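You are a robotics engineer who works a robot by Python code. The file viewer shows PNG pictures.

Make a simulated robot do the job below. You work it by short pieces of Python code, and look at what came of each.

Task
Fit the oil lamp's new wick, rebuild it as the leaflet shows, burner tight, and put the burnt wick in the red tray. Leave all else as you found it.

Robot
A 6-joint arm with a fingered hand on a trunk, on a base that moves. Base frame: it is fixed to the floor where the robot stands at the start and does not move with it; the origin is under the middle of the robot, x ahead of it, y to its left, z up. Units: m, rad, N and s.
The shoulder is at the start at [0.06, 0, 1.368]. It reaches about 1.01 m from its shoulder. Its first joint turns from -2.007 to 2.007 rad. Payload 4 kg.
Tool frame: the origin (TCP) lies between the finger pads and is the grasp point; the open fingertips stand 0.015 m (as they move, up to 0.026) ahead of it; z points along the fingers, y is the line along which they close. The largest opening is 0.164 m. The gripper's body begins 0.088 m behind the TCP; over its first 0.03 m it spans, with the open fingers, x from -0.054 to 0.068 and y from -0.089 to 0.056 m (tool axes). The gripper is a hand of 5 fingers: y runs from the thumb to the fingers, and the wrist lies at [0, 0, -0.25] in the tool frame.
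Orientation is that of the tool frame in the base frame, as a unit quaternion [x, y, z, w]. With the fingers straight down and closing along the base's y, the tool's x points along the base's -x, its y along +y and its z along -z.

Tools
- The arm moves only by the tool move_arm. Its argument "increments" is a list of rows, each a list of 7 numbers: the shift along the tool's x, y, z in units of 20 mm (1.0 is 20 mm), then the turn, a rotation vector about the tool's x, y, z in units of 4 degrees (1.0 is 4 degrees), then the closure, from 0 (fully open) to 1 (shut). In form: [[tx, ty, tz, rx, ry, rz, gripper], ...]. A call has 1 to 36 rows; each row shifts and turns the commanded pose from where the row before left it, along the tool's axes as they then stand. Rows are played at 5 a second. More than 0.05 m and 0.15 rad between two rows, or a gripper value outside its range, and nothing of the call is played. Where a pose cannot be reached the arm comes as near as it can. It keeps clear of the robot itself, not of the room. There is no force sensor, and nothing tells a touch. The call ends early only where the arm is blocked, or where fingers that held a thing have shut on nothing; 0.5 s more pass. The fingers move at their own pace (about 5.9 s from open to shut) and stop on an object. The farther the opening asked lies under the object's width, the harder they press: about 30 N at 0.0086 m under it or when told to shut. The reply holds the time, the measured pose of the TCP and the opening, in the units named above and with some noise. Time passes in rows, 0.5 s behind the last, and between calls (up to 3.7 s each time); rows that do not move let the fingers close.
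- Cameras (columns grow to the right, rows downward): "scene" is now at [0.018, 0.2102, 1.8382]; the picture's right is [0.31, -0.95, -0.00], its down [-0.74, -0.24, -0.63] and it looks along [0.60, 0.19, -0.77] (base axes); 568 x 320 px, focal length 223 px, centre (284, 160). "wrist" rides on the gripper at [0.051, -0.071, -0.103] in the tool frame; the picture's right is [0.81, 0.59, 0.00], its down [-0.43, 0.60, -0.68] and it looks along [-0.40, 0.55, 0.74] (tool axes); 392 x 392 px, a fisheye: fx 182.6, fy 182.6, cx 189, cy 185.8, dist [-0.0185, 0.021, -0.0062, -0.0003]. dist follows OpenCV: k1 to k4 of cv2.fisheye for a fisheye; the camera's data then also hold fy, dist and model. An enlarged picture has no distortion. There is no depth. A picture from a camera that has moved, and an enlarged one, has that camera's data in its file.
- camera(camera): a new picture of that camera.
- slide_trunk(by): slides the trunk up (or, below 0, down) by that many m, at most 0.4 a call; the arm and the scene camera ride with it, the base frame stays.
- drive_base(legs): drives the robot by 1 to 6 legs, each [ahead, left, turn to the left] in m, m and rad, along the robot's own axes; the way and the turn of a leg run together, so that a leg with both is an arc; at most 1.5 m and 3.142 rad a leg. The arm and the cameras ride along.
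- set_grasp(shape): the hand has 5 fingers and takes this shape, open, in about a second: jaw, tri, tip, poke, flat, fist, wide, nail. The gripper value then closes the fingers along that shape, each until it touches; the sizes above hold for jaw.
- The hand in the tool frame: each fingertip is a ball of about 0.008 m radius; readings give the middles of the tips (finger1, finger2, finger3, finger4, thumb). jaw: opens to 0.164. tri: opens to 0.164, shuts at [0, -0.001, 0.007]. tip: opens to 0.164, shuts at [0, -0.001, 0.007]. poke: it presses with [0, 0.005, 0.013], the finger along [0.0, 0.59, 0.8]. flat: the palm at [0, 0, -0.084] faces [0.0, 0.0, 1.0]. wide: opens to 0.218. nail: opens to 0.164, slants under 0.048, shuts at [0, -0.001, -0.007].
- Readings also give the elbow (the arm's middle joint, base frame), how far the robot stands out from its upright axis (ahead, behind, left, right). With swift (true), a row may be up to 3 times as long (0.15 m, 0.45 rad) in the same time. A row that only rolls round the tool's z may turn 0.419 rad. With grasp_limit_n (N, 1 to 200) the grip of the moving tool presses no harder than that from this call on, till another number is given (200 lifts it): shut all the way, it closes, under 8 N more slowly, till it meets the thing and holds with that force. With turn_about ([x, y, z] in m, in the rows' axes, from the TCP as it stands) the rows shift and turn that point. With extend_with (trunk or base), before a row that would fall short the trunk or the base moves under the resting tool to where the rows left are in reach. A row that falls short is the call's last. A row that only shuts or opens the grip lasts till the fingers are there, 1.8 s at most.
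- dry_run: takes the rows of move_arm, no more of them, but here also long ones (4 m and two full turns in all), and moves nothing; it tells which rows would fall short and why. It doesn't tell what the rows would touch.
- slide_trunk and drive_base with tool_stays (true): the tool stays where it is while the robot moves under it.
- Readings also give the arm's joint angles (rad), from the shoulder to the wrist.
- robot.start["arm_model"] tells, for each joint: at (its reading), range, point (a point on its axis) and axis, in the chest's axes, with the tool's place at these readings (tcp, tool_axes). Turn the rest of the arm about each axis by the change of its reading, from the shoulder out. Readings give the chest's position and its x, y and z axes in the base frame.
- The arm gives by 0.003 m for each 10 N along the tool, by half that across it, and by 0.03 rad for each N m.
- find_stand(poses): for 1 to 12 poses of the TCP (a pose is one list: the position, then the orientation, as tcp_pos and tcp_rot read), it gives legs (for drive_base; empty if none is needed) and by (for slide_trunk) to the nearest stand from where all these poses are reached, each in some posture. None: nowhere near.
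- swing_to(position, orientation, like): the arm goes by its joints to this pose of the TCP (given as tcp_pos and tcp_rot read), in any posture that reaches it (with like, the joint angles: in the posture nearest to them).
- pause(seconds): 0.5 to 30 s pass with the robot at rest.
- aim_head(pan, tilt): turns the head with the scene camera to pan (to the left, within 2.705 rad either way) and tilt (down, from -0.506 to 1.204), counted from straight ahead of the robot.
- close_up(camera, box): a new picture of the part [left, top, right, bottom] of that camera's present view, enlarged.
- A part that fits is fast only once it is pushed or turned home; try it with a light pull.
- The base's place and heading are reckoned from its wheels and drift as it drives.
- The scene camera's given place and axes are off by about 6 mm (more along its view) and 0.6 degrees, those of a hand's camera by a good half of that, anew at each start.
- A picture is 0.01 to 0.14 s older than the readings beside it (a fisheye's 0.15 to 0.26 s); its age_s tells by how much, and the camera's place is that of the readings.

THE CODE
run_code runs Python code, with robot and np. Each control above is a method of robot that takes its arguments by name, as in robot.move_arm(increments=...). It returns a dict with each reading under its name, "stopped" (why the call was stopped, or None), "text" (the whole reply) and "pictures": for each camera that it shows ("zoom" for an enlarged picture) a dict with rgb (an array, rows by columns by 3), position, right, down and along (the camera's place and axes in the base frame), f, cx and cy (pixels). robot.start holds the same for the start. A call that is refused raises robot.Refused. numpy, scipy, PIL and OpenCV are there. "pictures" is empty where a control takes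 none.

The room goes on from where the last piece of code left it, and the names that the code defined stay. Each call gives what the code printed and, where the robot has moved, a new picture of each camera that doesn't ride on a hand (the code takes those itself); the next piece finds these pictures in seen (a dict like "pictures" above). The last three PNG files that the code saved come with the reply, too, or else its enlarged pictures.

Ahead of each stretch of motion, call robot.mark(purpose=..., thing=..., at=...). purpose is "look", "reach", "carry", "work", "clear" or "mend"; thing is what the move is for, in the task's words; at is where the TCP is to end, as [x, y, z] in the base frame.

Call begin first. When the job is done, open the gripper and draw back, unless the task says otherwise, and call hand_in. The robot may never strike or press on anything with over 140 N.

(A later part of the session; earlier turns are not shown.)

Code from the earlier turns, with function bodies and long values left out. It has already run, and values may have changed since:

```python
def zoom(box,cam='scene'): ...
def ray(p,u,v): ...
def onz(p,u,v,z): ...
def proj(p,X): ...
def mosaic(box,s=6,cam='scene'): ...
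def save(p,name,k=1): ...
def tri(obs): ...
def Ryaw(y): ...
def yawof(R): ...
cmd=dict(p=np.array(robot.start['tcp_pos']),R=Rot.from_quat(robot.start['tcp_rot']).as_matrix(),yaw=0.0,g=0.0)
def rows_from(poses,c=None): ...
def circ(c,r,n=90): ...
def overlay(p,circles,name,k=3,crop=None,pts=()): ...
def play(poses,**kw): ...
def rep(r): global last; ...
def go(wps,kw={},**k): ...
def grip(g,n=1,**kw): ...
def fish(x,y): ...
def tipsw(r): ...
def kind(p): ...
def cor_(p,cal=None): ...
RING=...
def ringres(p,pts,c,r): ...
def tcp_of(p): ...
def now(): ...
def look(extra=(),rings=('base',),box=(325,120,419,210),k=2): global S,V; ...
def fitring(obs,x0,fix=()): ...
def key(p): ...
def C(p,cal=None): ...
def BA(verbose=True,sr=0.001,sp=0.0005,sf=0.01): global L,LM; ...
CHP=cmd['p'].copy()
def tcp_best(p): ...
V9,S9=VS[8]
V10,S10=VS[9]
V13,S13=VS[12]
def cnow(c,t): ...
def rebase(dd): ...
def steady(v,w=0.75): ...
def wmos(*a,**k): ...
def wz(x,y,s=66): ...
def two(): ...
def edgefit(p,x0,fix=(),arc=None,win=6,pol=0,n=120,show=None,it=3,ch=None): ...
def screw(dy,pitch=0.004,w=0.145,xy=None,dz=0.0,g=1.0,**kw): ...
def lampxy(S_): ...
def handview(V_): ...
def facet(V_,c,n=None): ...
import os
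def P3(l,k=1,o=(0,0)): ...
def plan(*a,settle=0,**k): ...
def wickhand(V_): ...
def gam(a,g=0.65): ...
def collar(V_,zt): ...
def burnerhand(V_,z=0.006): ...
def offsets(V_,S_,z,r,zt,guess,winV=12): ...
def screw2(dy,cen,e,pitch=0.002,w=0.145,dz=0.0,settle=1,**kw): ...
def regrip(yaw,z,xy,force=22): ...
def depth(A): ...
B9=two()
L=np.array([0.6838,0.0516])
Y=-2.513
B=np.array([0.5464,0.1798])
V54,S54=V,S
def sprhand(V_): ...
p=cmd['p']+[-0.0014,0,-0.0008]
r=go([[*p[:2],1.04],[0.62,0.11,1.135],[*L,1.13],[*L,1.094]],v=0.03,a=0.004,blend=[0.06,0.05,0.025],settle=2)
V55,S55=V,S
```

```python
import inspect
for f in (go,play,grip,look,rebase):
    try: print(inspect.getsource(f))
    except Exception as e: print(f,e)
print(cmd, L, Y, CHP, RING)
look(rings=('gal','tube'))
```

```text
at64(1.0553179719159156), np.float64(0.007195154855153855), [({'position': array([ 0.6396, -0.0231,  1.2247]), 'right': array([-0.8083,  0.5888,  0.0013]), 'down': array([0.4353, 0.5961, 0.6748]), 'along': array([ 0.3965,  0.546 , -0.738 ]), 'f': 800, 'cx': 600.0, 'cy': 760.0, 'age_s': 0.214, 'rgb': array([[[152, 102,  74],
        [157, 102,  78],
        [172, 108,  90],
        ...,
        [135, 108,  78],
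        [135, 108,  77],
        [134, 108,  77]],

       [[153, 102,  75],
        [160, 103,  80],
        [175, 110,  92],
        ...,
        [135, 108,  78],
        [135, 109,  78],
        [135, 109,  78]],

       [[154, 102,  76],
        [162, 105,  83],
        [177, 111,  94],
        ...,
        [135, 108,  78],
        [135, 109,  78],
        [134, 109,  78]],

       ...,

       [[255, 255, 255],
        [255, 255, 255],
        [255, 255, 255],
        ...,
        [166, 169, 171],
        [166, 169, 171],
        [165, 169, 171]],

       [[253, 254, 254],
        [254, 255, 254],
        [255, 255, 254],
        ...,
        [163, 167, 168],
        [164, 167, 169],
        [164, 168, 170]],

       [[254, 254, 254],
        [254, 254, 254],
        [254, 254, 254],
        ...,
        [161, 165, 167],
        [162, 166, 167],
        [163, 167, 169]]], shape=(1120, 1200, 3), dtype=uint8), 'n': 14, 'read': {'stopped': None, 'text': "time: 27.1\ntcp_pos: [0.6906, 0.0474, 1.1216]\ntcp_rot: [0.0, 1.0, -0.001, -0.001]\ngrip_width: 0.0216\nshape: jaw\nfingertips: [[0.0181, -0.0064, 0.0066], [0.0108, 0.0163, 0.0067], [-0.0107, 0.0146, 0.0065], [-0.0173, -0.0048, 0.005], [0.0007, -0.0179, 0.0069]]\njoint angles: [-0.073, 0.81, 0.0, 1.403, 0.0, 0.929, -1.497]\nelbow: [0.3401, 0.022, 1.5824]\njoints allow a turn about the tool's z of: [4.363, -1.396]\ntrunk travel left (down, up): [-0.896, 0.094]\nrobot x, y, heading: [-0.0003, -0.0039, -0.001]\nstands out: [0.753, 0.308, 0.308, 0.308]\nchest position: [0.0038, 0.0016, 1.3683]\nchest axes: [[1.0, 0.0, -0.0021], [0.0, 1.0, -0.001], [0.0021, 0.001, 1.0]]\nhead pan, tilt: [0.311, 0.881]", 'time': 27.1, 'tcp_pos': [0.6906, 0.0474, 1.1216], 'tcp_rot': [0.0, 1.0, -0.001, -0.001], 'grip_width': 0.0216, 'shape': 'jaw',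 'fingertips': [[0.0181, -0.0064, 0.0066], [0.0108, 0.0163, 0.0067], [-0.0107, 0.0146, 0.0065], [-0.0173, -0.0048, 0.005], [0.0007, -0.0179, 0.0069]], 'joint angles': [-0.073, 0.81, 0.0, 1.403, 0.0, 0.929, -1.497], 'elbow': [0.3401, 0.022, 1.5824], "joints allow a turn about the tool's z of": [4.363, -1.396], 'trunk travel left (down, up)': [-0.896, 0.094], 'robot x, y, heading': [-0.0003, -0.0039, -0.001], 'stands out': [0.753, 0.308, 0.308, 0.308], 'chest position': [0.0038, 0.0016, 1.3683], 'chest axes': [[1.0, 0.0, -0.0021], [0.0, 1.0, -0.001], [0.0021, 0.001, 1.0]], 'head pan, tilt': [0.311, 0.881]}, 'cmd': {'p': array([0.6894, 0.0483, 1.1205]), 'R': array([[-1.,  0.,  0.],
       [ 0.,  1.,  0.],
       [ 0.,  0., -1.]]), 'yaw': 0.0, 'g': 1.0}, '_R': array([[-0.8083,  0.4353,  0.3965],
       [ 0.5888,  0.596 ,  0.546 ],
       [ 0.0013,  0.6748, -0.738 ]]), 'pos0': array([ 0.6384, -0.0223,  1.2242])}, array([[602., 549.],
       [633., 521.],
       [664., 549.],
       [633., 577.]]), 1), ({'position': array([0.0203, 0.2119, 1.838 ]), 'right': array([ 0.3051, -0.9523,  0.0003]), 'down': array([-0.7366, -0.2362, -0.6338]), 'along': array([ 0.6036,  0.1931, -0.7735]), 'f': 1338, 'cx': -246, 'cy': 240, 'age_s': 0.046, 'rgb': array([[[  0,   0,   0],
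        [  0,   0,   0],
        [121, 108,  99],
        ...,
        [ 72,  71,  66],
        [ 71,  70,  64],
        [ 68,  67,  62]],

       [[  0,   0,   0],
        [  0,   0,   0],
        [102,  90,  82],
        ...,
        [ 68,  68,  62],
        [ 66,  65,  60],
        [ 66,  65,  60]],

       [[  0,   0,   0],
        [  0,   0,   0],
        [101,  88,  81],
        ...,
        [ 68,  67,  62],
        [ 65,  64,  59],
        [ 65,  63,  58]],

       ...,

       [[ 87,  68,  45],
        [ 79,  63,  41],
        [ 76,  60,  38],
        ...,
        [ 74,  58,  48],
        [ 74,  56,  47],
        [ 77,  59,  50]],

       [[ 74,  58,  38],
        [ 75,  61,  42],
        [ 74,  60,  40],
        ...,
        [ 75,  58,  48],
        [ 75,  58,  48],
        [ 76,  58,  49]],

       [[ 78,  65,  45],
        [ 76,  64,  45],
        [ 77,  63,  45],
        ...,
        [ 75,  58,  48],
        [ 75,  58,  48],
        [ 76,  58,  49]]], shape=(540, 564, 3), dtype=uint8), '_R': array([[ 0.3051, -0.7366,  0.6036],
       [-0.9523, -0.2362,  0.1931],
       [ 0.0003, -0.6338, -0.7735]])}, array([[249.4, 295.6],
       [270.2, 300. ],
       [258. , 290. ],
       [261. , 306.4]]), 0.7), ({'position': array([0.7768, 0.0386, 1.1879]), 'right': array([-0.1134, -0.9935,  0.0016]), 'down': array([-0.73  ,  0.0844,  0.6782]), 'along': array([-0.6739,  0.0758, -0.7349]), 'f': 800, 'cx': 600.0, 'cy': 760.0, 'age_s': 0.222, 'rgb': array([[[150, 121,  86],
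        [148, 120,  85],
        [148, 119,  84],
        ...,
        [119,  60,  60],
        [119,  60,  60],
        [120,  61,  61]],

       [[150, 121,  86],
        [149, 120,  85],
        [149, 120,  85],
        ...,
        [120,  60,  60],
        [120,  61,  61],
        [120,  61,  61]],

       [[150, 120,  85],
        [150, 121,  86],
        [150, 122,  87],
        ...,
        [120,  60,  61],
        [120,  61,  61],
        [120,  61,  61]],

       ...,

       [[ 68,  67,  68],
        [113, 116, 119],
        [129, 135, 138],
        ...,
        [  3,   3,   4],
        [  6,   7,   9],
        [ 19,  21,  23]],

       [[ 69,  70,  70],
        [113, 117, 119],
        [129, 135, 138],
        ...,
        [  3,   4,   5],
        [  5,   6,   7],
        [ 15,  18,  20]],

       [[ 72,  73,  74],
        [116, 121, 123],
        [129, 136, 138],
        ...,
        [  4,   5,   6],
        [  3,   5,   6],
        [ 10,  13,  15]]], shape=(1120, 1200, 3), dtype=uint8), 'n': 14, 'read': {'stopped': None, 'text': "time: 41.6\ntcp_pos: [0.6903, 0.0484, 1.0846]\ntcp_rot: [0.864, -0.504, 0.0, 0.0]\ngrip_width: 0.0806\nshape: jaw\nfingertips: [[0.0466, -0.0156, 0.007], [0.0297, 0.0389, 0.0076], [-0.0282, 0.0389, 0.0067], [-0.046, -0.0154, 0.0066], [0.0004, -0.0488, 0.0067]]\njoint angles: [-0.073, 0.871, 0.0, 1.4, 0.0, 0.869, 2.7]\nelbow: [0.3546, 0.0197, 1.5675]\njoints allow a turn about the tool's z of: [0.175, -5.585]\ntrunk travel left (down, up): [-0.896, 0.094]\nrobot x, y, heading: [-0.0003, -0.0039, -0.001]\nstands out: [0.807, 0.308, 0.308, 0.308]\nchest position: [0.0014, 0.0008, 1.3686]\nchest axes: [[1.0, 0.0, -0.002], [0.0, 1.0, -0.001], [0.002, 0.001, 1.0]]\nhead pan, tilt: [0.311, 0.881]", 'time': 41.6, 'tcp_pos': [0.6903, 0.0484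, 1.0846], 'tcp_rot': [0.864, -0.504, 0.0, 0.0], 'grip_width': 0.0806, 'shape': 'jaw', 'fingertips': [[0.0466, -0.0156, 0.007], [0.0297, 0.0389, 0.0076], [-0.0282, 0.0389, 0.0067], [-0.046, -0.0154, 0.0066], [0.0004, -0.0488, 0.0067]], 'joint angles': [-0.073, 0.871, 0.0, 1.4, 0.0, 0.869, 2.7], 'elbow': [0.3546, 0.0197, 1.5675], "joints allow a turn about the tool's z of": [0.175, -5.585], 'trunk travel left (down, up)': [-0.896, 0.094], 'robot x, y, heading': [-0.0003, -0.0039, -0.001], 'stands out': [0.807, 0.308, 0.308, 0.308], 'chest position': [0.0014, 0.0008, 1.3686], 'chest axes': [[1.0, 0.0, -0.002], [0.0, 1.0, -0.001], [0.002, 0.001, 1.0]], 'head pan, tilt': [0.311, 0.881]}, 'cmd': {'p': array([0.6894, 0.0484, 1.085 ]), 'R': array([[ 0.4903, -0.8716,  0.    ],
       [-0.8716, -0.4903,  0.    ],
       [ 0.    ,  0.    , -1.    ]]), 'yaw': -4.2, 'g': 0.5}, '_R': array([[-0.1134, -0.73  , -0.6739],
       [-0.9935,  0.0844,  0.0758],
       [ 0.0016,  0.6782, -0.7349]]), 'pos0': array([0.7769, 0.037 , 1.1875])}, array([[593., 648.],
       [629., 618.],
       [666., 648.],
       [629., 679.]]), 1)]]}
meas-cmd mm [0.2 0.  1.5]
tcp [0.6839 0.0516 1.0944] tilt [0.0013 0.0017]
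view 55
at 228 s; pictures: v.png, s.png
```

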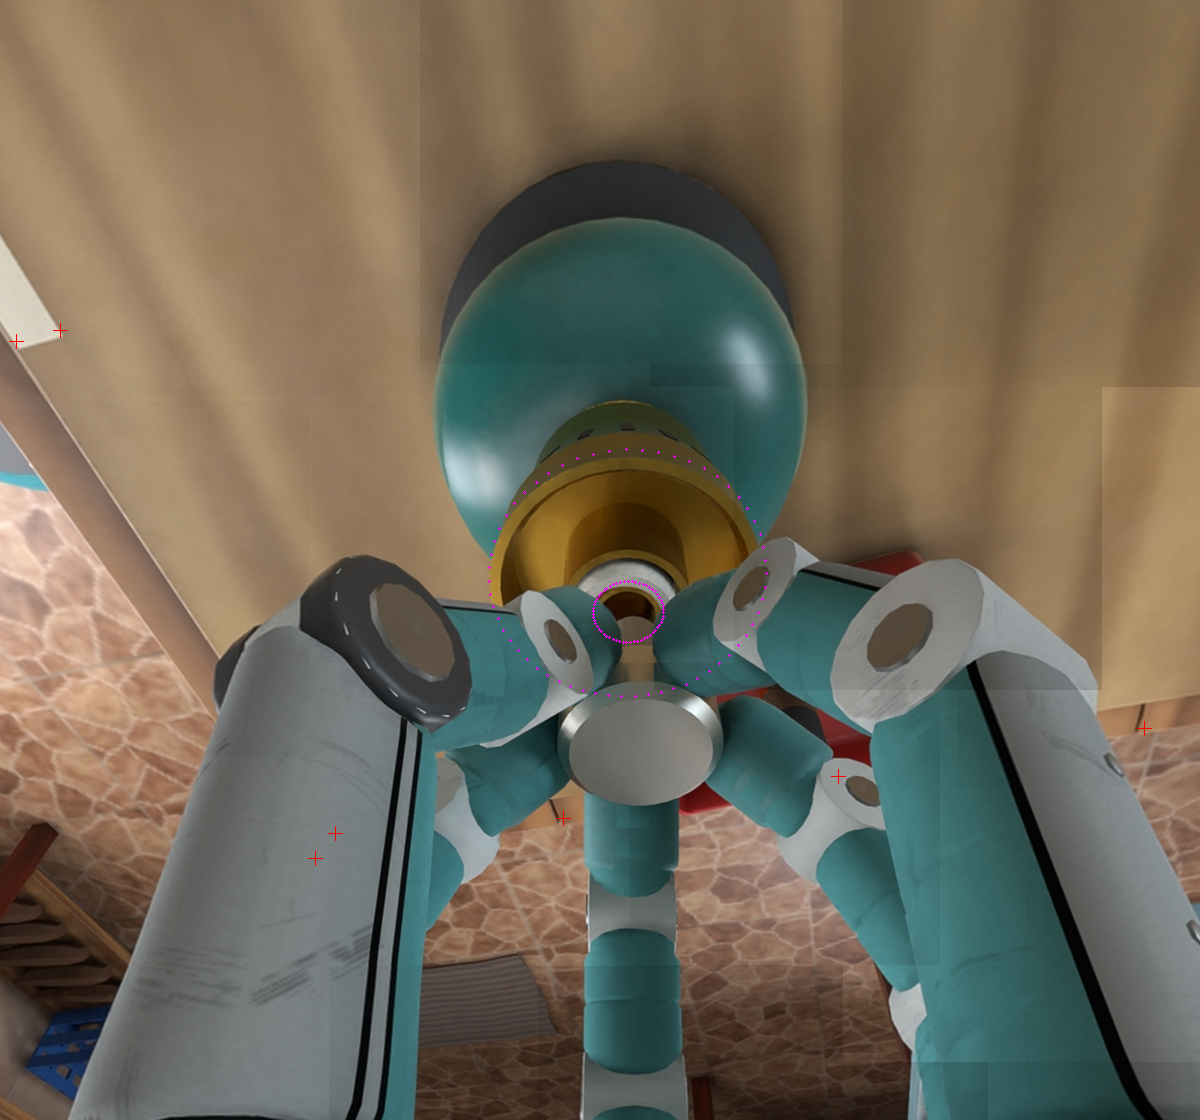

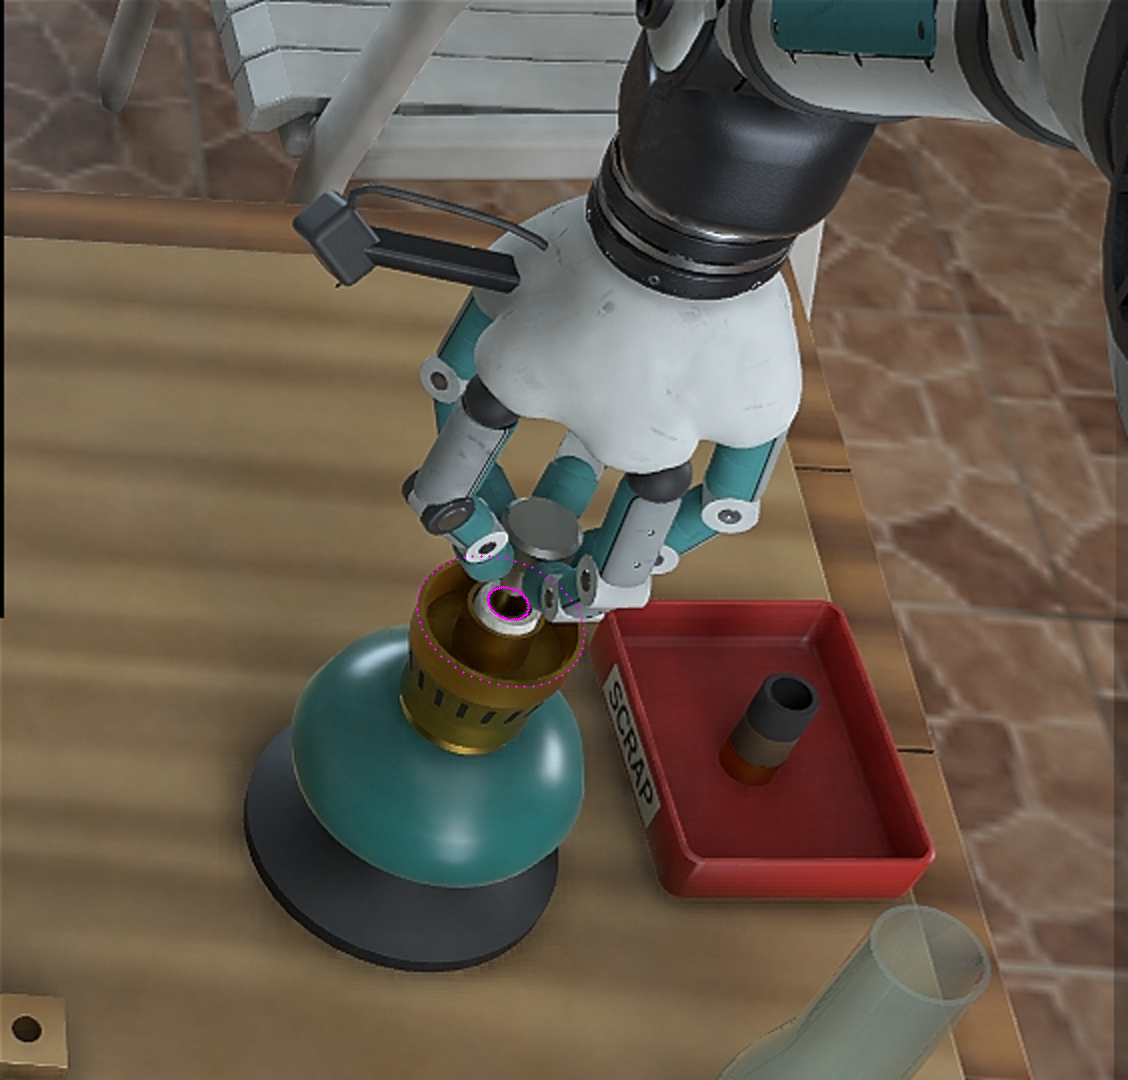

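```python
print(cmd['p'],cmd['yaw'],cmd['g'],L,Y,CHP)
print({k:(round(float(v[0]),4),round(float(v[1]),4)) for k,v in RING.items()})
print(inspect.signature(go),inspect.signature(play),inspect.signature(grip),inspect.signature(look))
P=np.array([0.6838-0.0012,0.0516-0.0005])
robot.mark(purpose='carry',thing='flame spreader',at=[P[0],P[1],1.070])
d=go([np.array([P[0],P[1],1.0875])],v=0.003,a=0.0015,settle=2)
print(d['stopped'],d['tcp_pos'],d['grip_width'])
look(rings=())
from PIL import Image
Image.fromarray(V['rgb'][520:820,480:780]).resize((1200,1200),Image.BICUBIC).save('z.png')
```

```text
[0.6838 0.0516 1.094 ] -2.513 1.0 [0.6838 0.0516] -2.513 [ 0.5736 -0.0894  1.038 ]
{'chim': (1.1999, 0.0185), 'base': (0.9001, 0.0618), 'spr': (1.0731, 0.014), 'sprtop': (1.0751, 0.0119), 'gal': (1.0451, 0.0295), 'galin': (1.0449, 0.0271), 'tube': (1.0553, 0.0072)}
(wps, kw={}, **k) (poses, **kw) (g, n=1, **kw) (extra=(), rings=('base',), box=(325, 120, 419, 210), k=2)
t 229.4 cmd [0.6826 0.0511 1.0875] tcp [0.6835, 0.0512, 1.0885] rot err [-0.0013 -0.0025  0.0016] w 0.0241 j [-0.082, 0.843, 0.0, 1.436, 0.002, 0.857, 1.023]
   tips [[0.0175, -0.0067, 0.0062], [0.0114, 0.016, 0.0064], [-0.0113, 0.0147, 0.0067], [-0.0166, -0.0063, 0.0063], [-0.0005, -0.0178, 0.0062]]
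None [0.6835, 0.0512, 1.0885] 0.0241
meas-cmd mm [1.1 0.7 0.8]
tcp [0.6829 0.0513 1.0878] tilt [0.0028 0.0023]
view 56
at 229 s; pictures: scene, v.png, s.png, z.png
```

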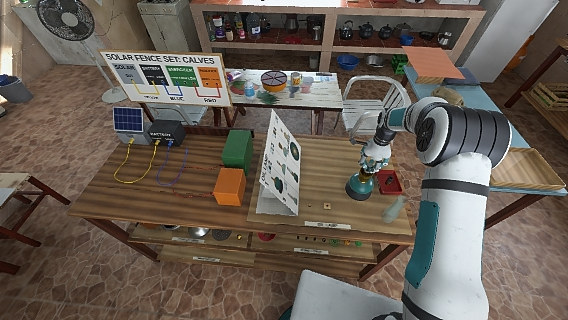

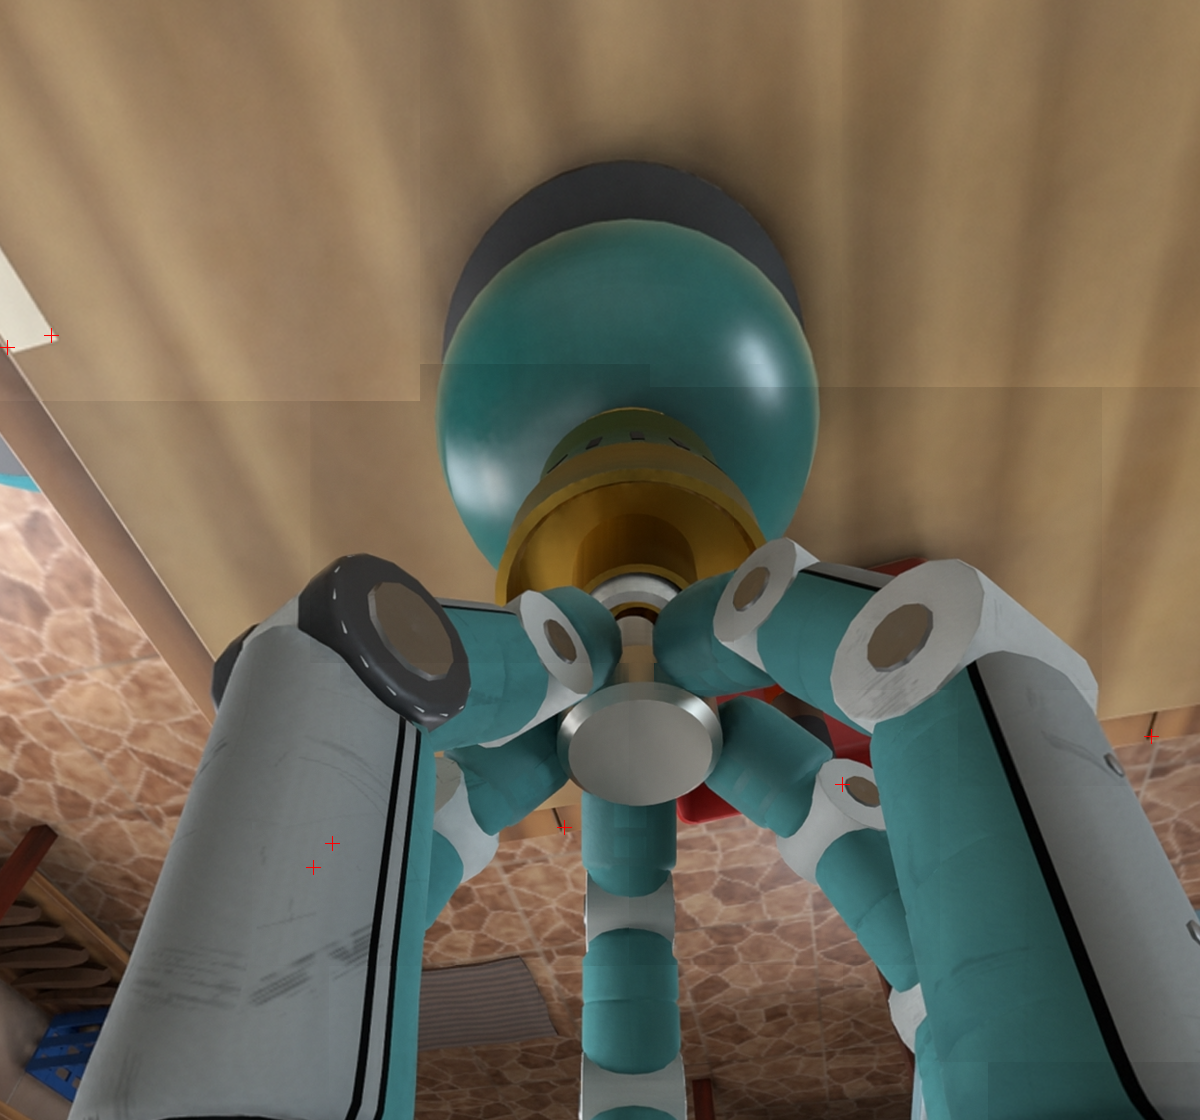

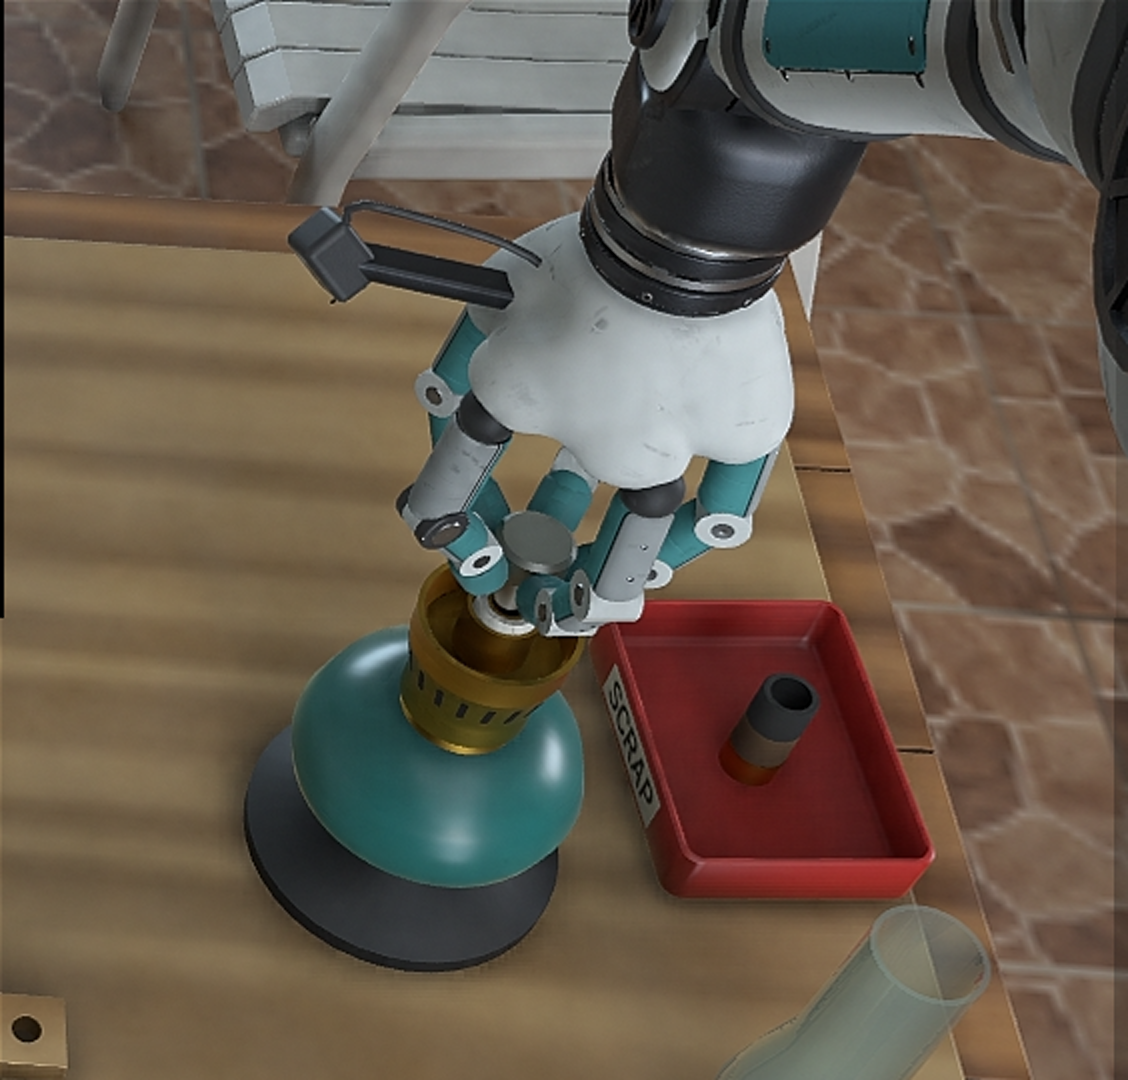

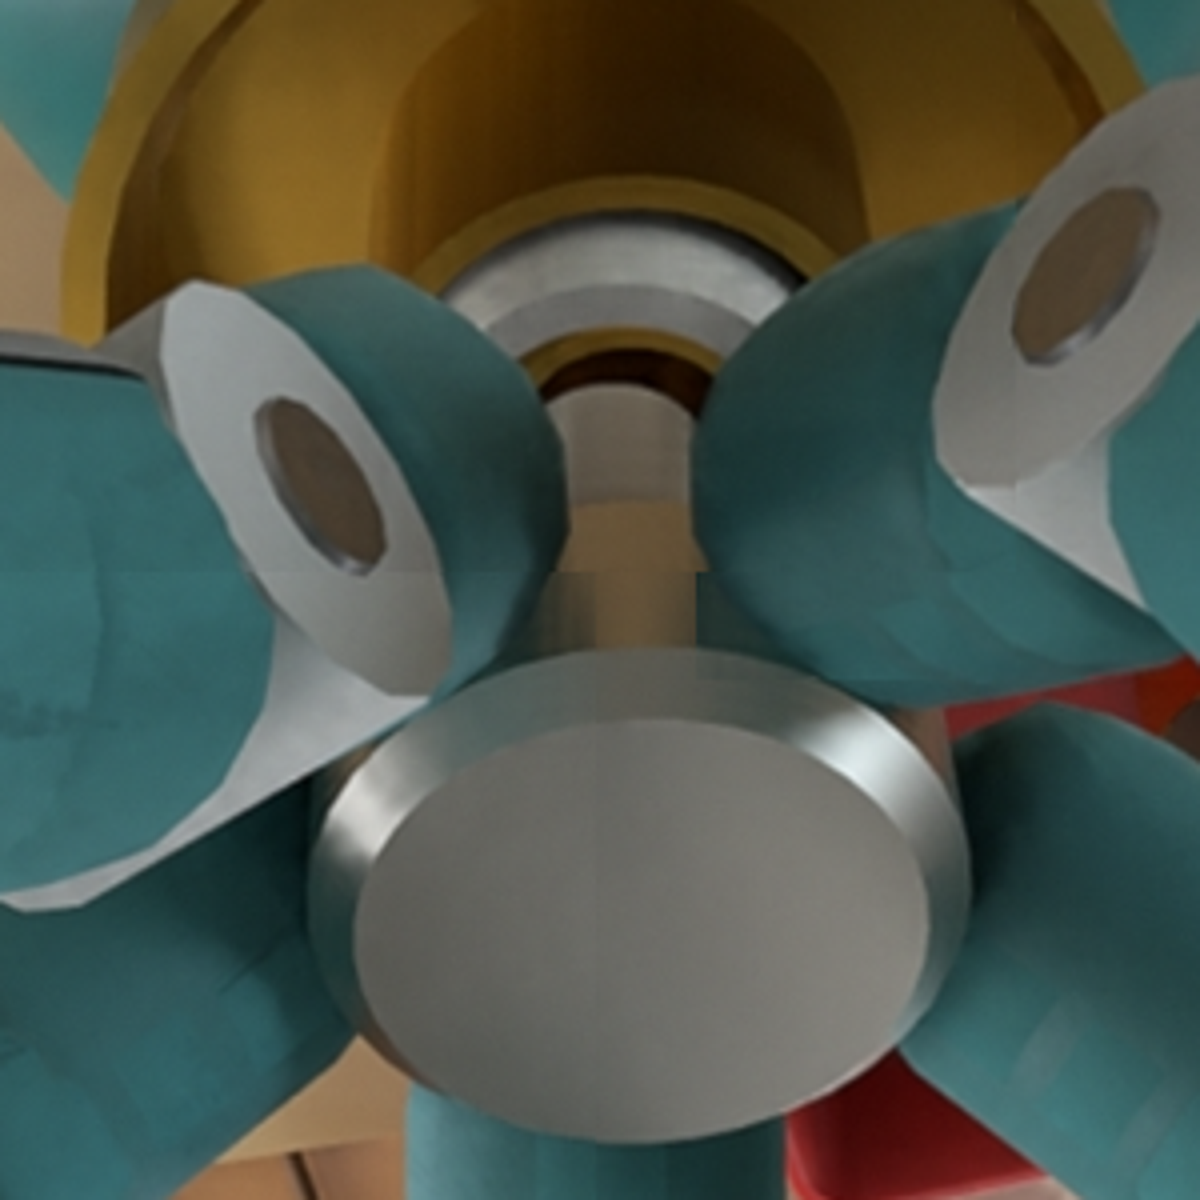

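```python
V56=V;S56=S
d=go([np.array([P[0]+0.0001,P[1],1.0775])],v=0.003,a=0.0015,settle=1)
print(d['stopped'],d['tcp_pos'],d['grip_width'])
look(rings=())
Image.fromarray(V['rgb'][520:820,480:780]).resize((1200,1200),Image.BICUBIC).save('z.png')
```

```text
t 230.7 cmd [0.6827 0.0511 1.0775] tcp [0.6826, 0.0503, 1.0784] rot err [-0.0013 -0.0025  0.0016] w 0.0241 j [-0.08, 0.859, 0.0, 1.436, 0.0, 0.841, 1.023]
   tips [[0.0175, -0.0067, 0.0062], [0.0114, 0.016, 0.0064], [-0.0113, 0.0147, 0.0067], [-0.0166, -0.0063, 0.0063], [-0.0005, -0.0178, 0.0062]]
None [0.6826, 0.0503, 1.0784] 0.0241
meas-cmd mm [ 0.4 -0.2  0.8]
tcp [0.6828 0.0511 1.0777] tilt [0.0018 0.002 ]
view 57
at 231 s; pictures: scene, v.png, s.png, z.png
```

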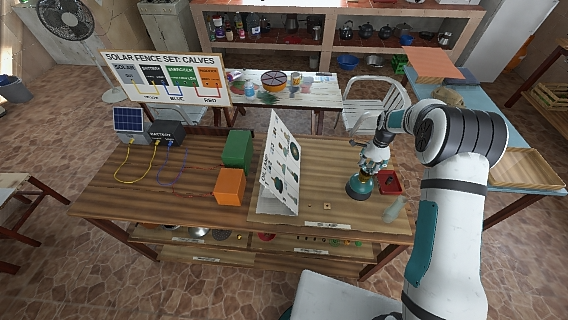

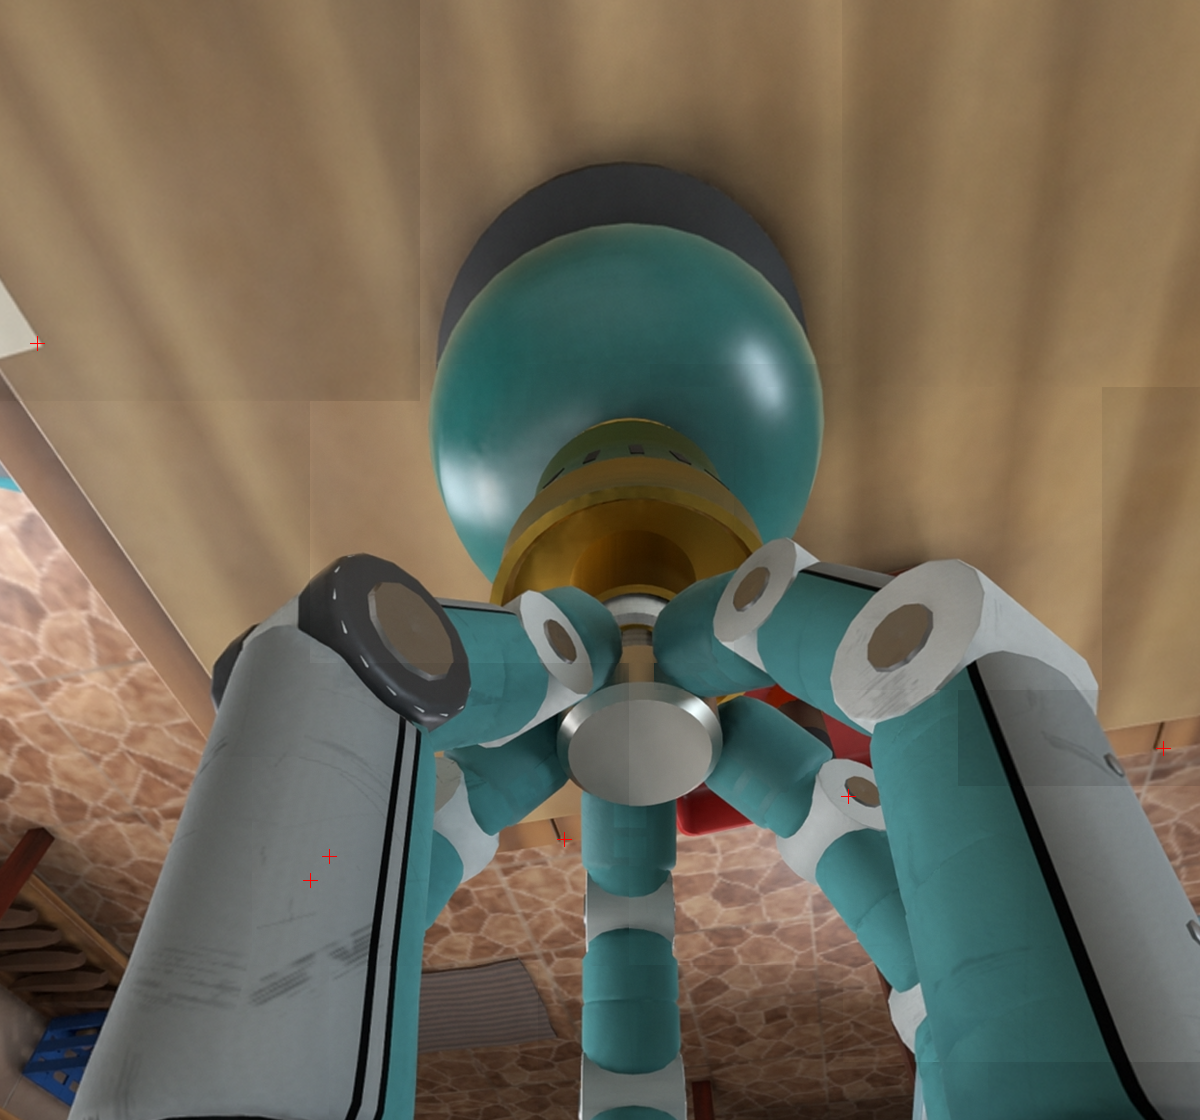

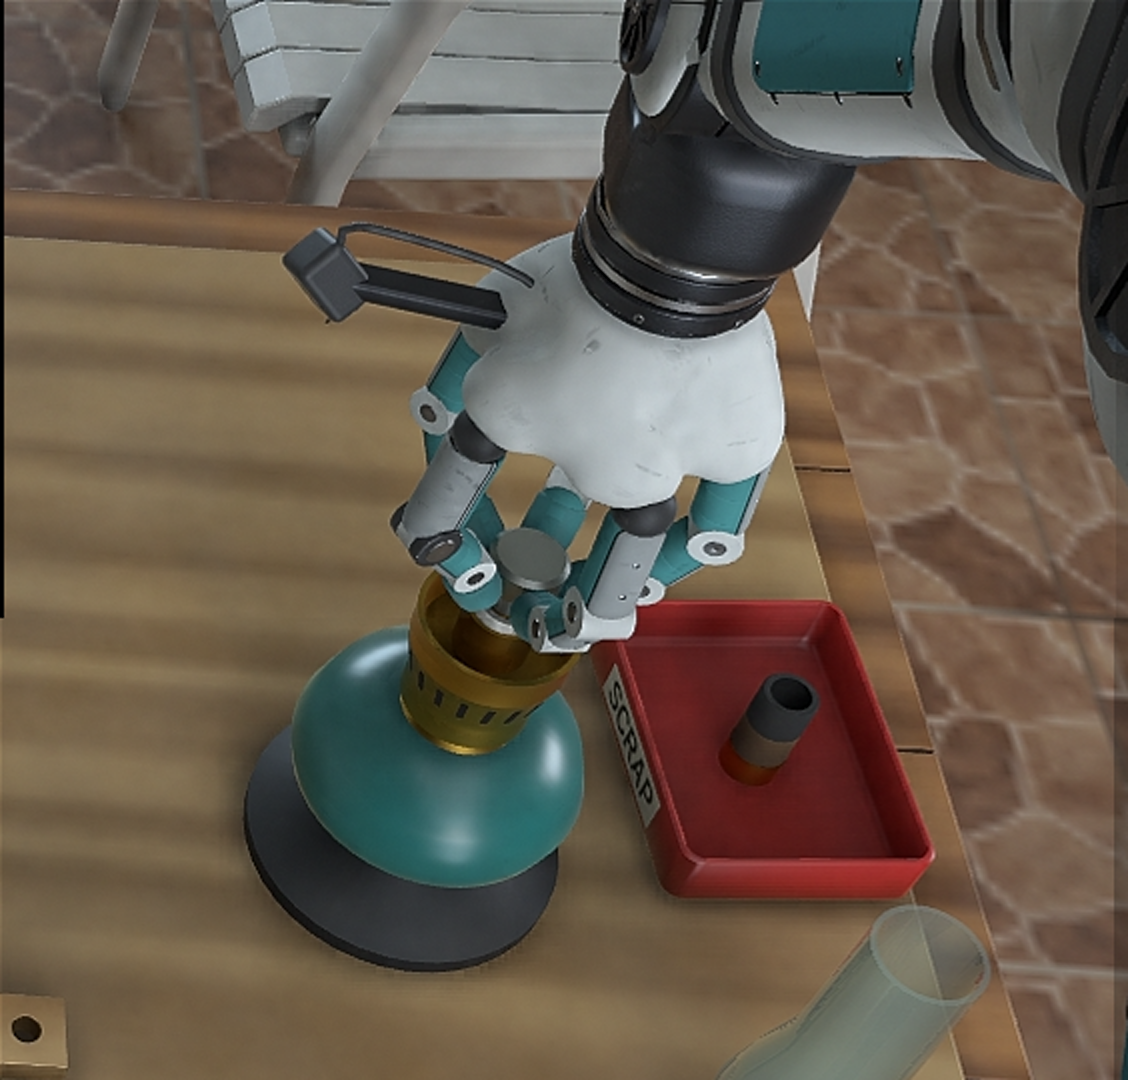

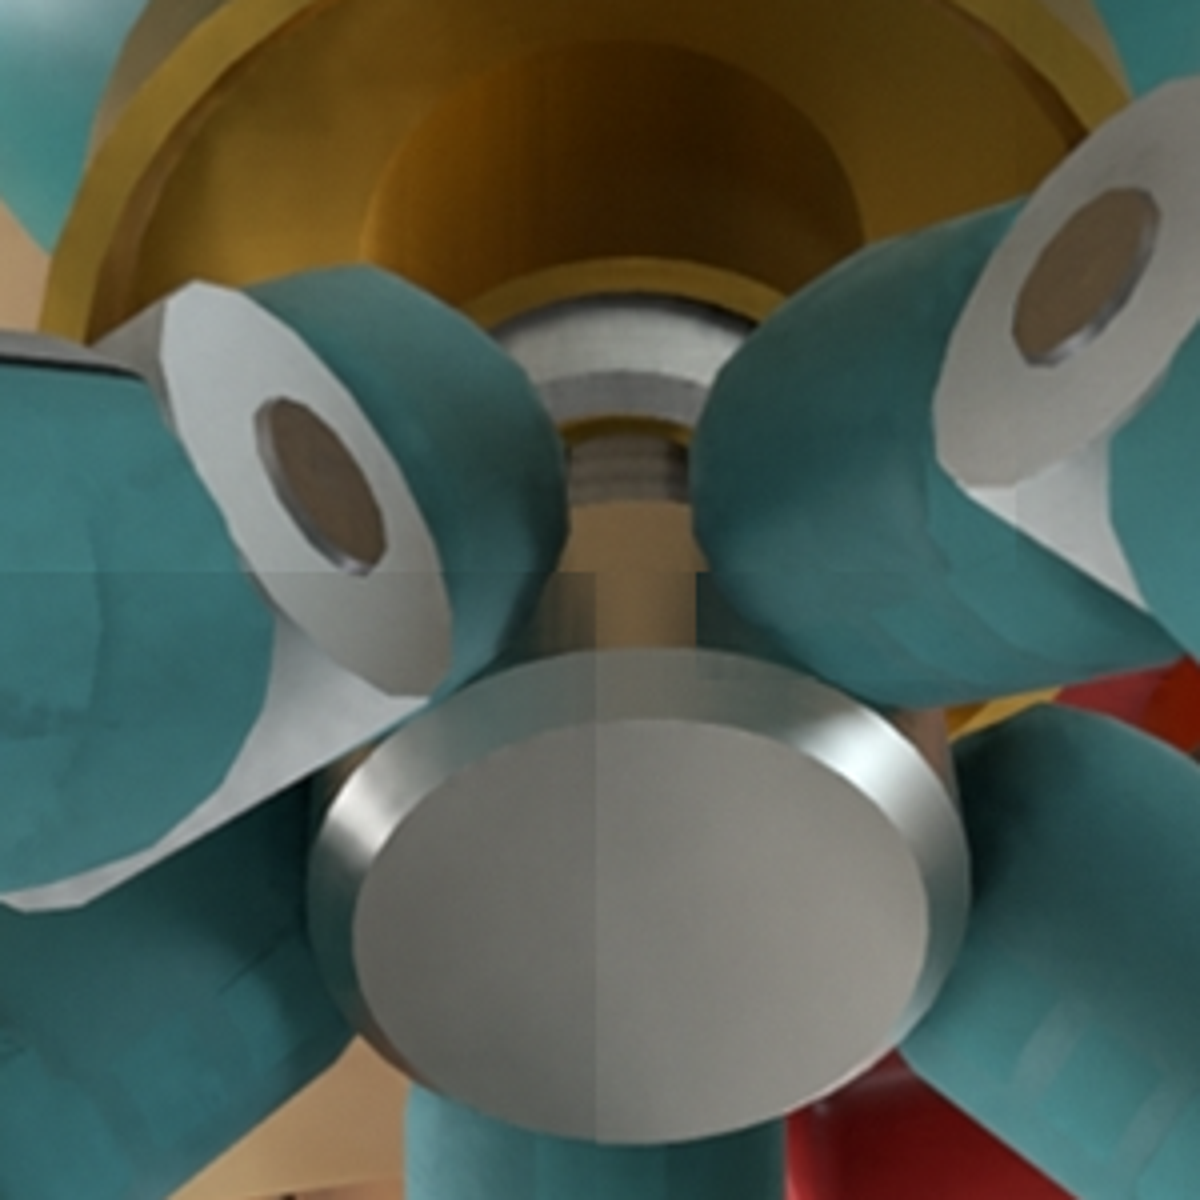

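```python
V57=V;S57=S
robot.mark(purpose='work',thing='flame spreader',at=[P[0],P[1],1.068])
d=go([np.array([P[0]+0.0001,P[1]-0.0001,1.0675])],v=0.003,a=0.0015,settle=1)
print(d['stopped'],d['tcp_pos'],d['grip_width'])
look(rings=('spr','sprtop','gal'))
Image.fromarray(V['rgb'][520:820,480:780]).resize((1200,1200),Image.BICUBIC).save('z.png')
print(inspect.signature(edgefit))
```

```text
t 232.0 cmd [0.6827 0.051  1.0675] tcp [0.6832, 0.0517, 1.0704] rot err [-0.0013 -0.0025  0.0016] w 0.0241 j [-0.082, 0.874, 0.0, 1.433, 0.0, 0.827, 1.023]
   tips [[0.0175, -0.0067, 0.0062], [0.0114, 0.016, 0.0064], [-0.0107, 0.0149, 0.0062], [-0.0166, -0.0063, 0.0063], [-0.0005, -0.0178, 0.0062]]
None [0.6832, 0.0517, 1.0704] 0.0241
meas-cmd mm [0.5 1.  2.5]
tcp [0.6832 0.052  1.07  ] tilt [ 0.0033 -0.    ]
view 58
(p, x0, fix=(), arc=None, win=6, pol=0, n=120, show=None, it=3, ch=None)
at 232 s; pictures: scene, v.png, s.png, z.png
```

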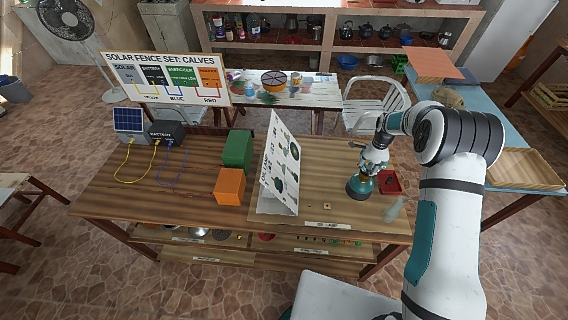

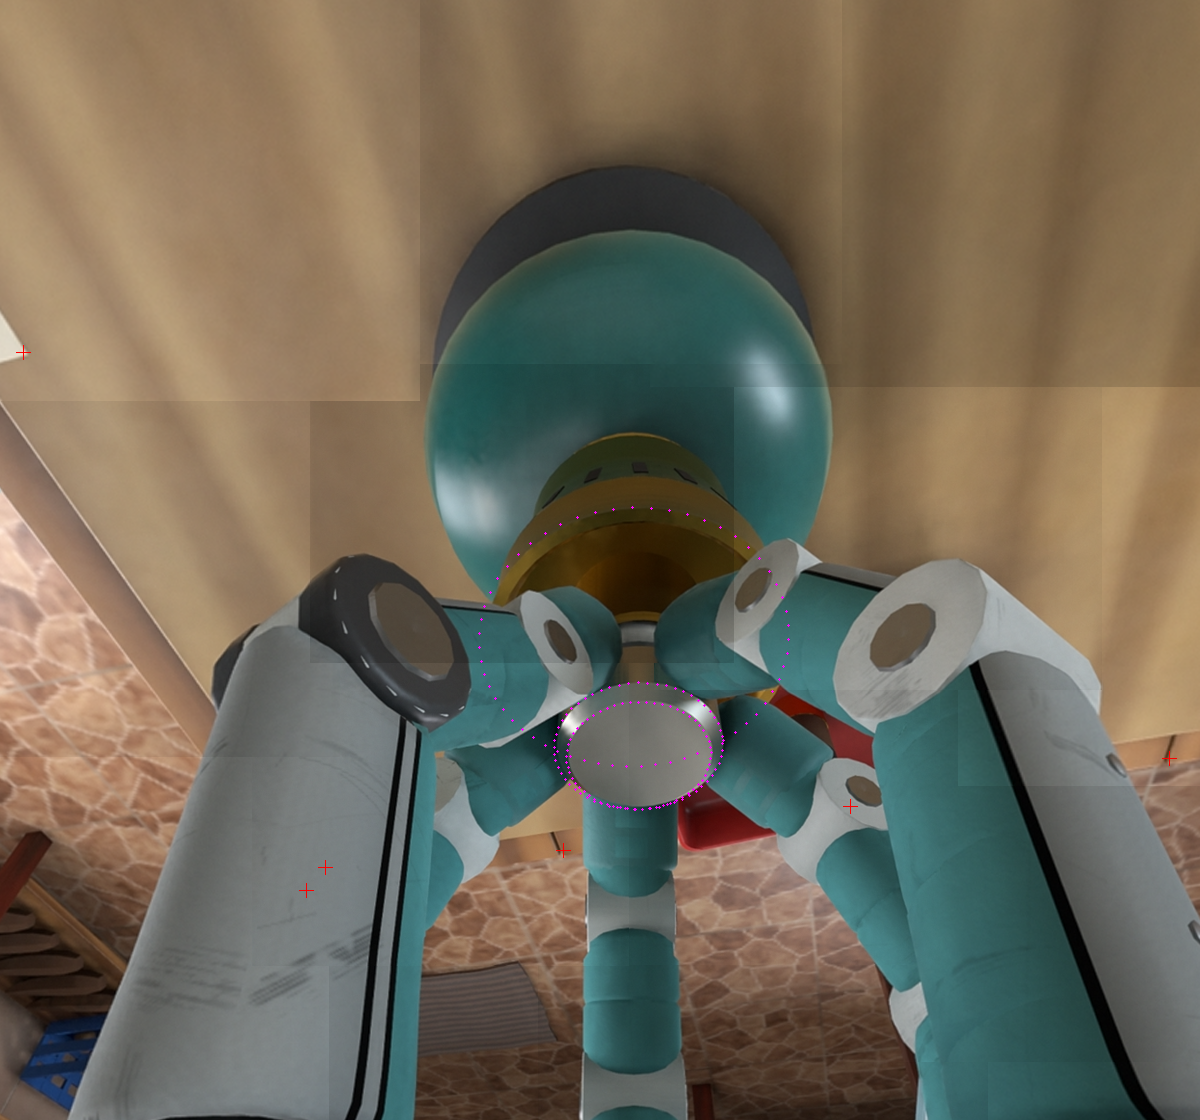

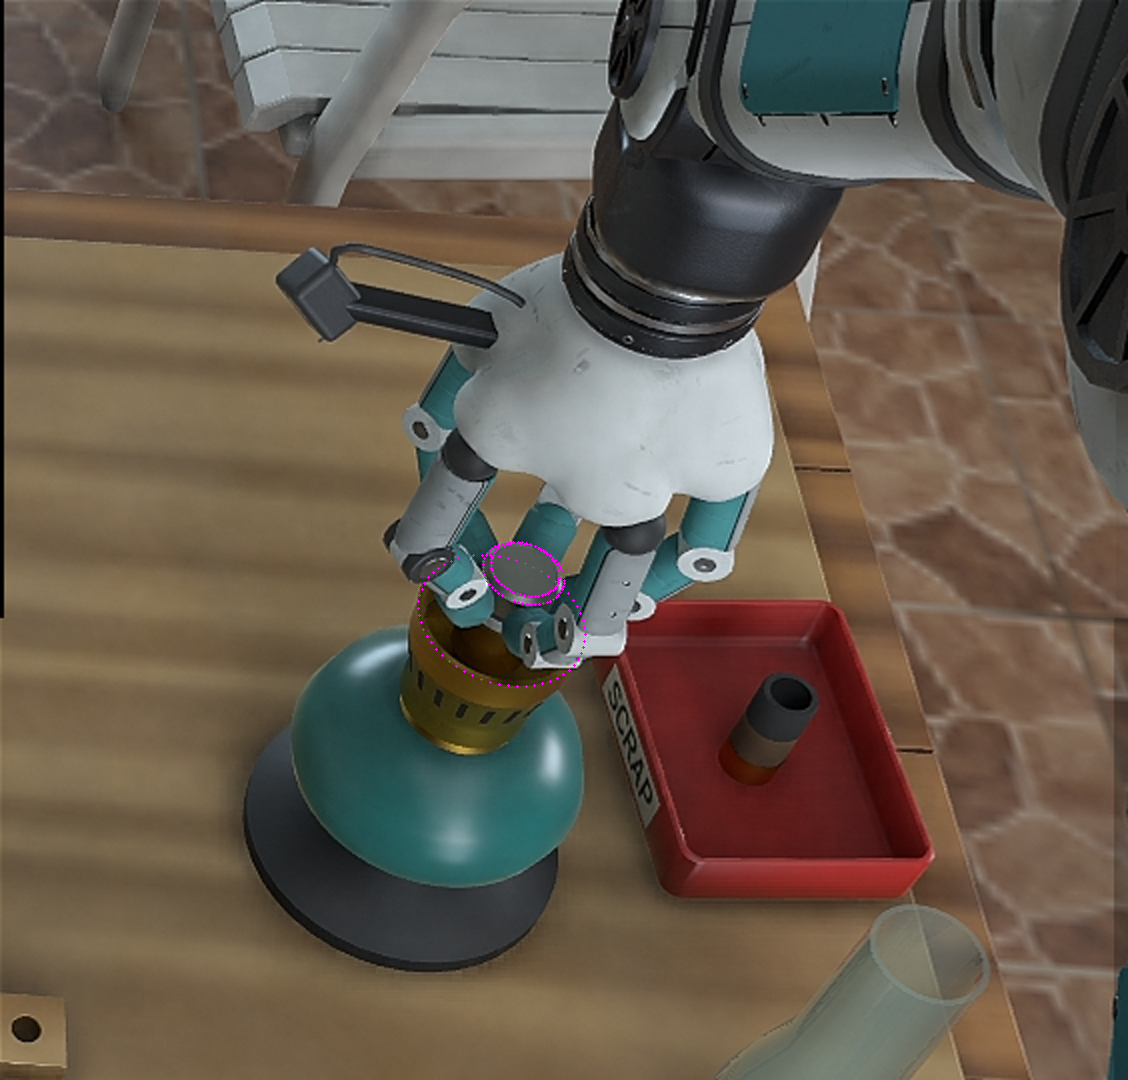

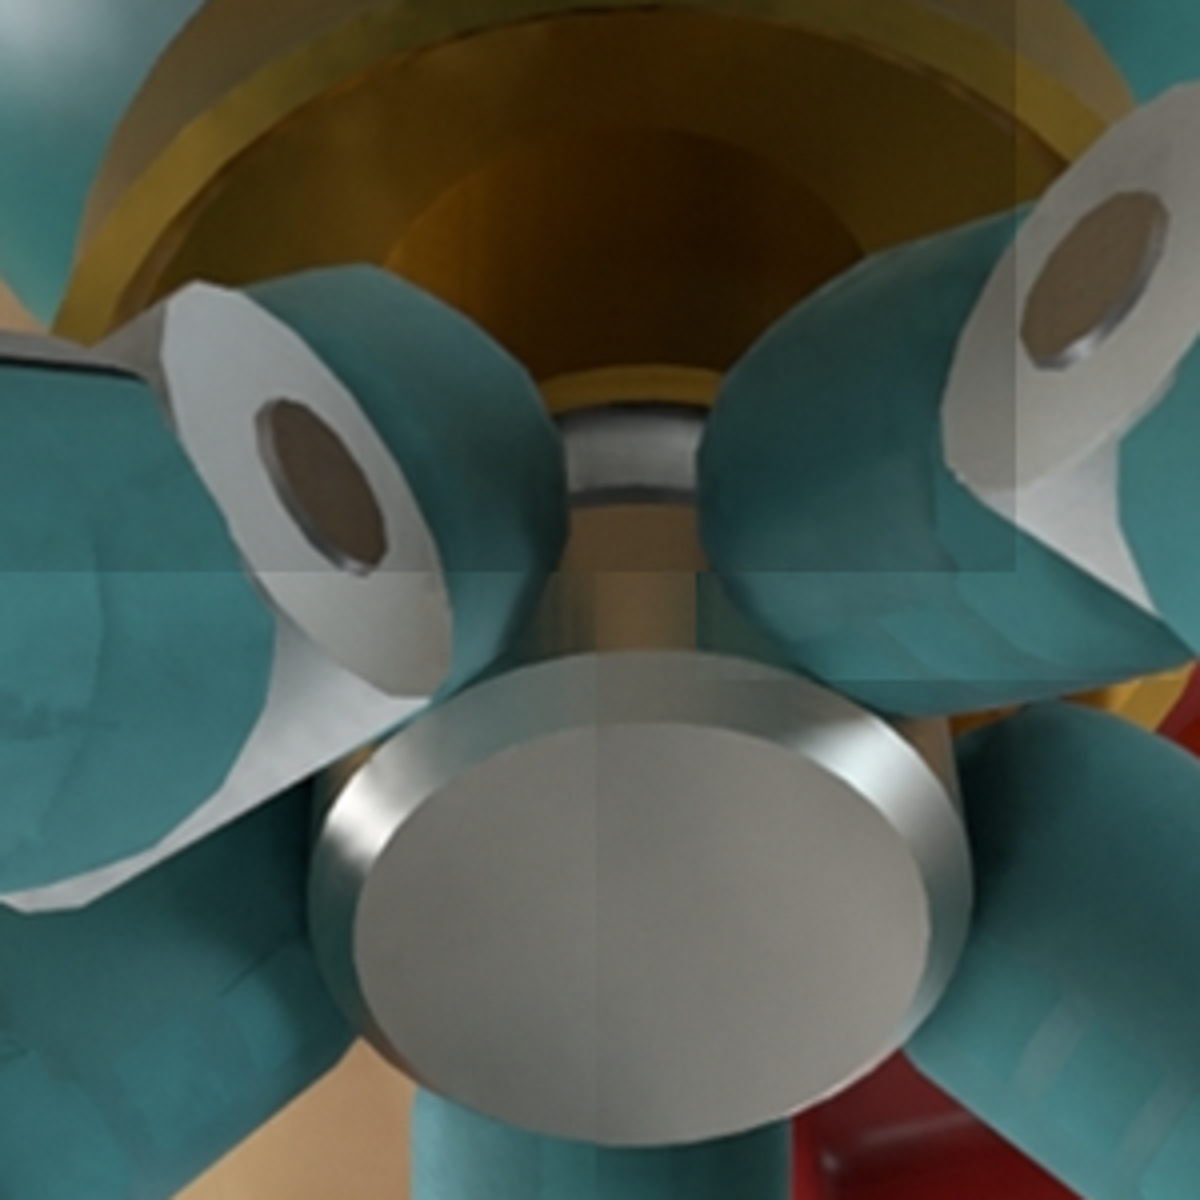

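```python
V58=V;S58=S
robot.mark(purpose='clear',thing='flame spreader',at=[L[0],L[1],1.12])
d=grip(0.76,1)
print(d['stopped'],d['grip_width'])
assert d['grip_width']>0.034
robot.mark(purpose='reach',thing='chimney',at=[CHP[0],CHP[1],1.038])
d=go([np.array([P[0],P[1],1.122]),np.array([CHP[0],CHP[1],1.122]),np.array([CHP[0],CHP[1],1.092])],g=0.64,v=0.026,a=0.005,blend=0.02,settle=1)
print(d['stopped'],d['tcp_pos'],d['grip_width'])
look(rings=('spr','sprtop','gal'),extra=[(np.array([CHP[0],CHP[1],1.0625]),0.0185)])
```

```text
t 233.2 cmd [0.6827 0.051  1.0675] tcp [0.6826, 0.0518, 1.069] rot err [-0.0013 -0.0025  0.0016] w 0.0407 j [-0.082, 0.876, 0.0, 1.433, 0.002, 0.827, 1.023]
   tips [[0.0263, -0.0095, 0.0061], [0.0166, 0.0222, 0.006], [-0.0155, 0.0215, 0.0058], [-0.0263, -0.0082, 0.0057], [0.0006, -0.0272, 0.0065]]
None 0.0407
t 236.4 cmd [ 0.5736 -0.0894  1.092 ] tcp [0.5729, -0.0899, 1.0944] rot err [-0.0013 -0.0025  0.0016] w 0.0595 j [0.178, 0.611, 0.0, 1.854, 0.003, 0.674, 0.761]
   tips [[0.0362, -0.0111, 0.0073], [0.0226, 0.0306, 0.007], [-0.0219, 0.0306, 0.0059], [-0.0357, -0.0123, 0.0065], [-0.0002, -0.0366, 0.0062]]
None [0.5729, -0.0899, 1.0944] 0.0595
meas-cmd mm [-0.3 -0.9  1.2]
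tcp [ 0.5736 -0.0897  1.0923] tilt [0.0047 0.001 ]
view 59
at 236 s; pictures: scene, v.png, s.png
```

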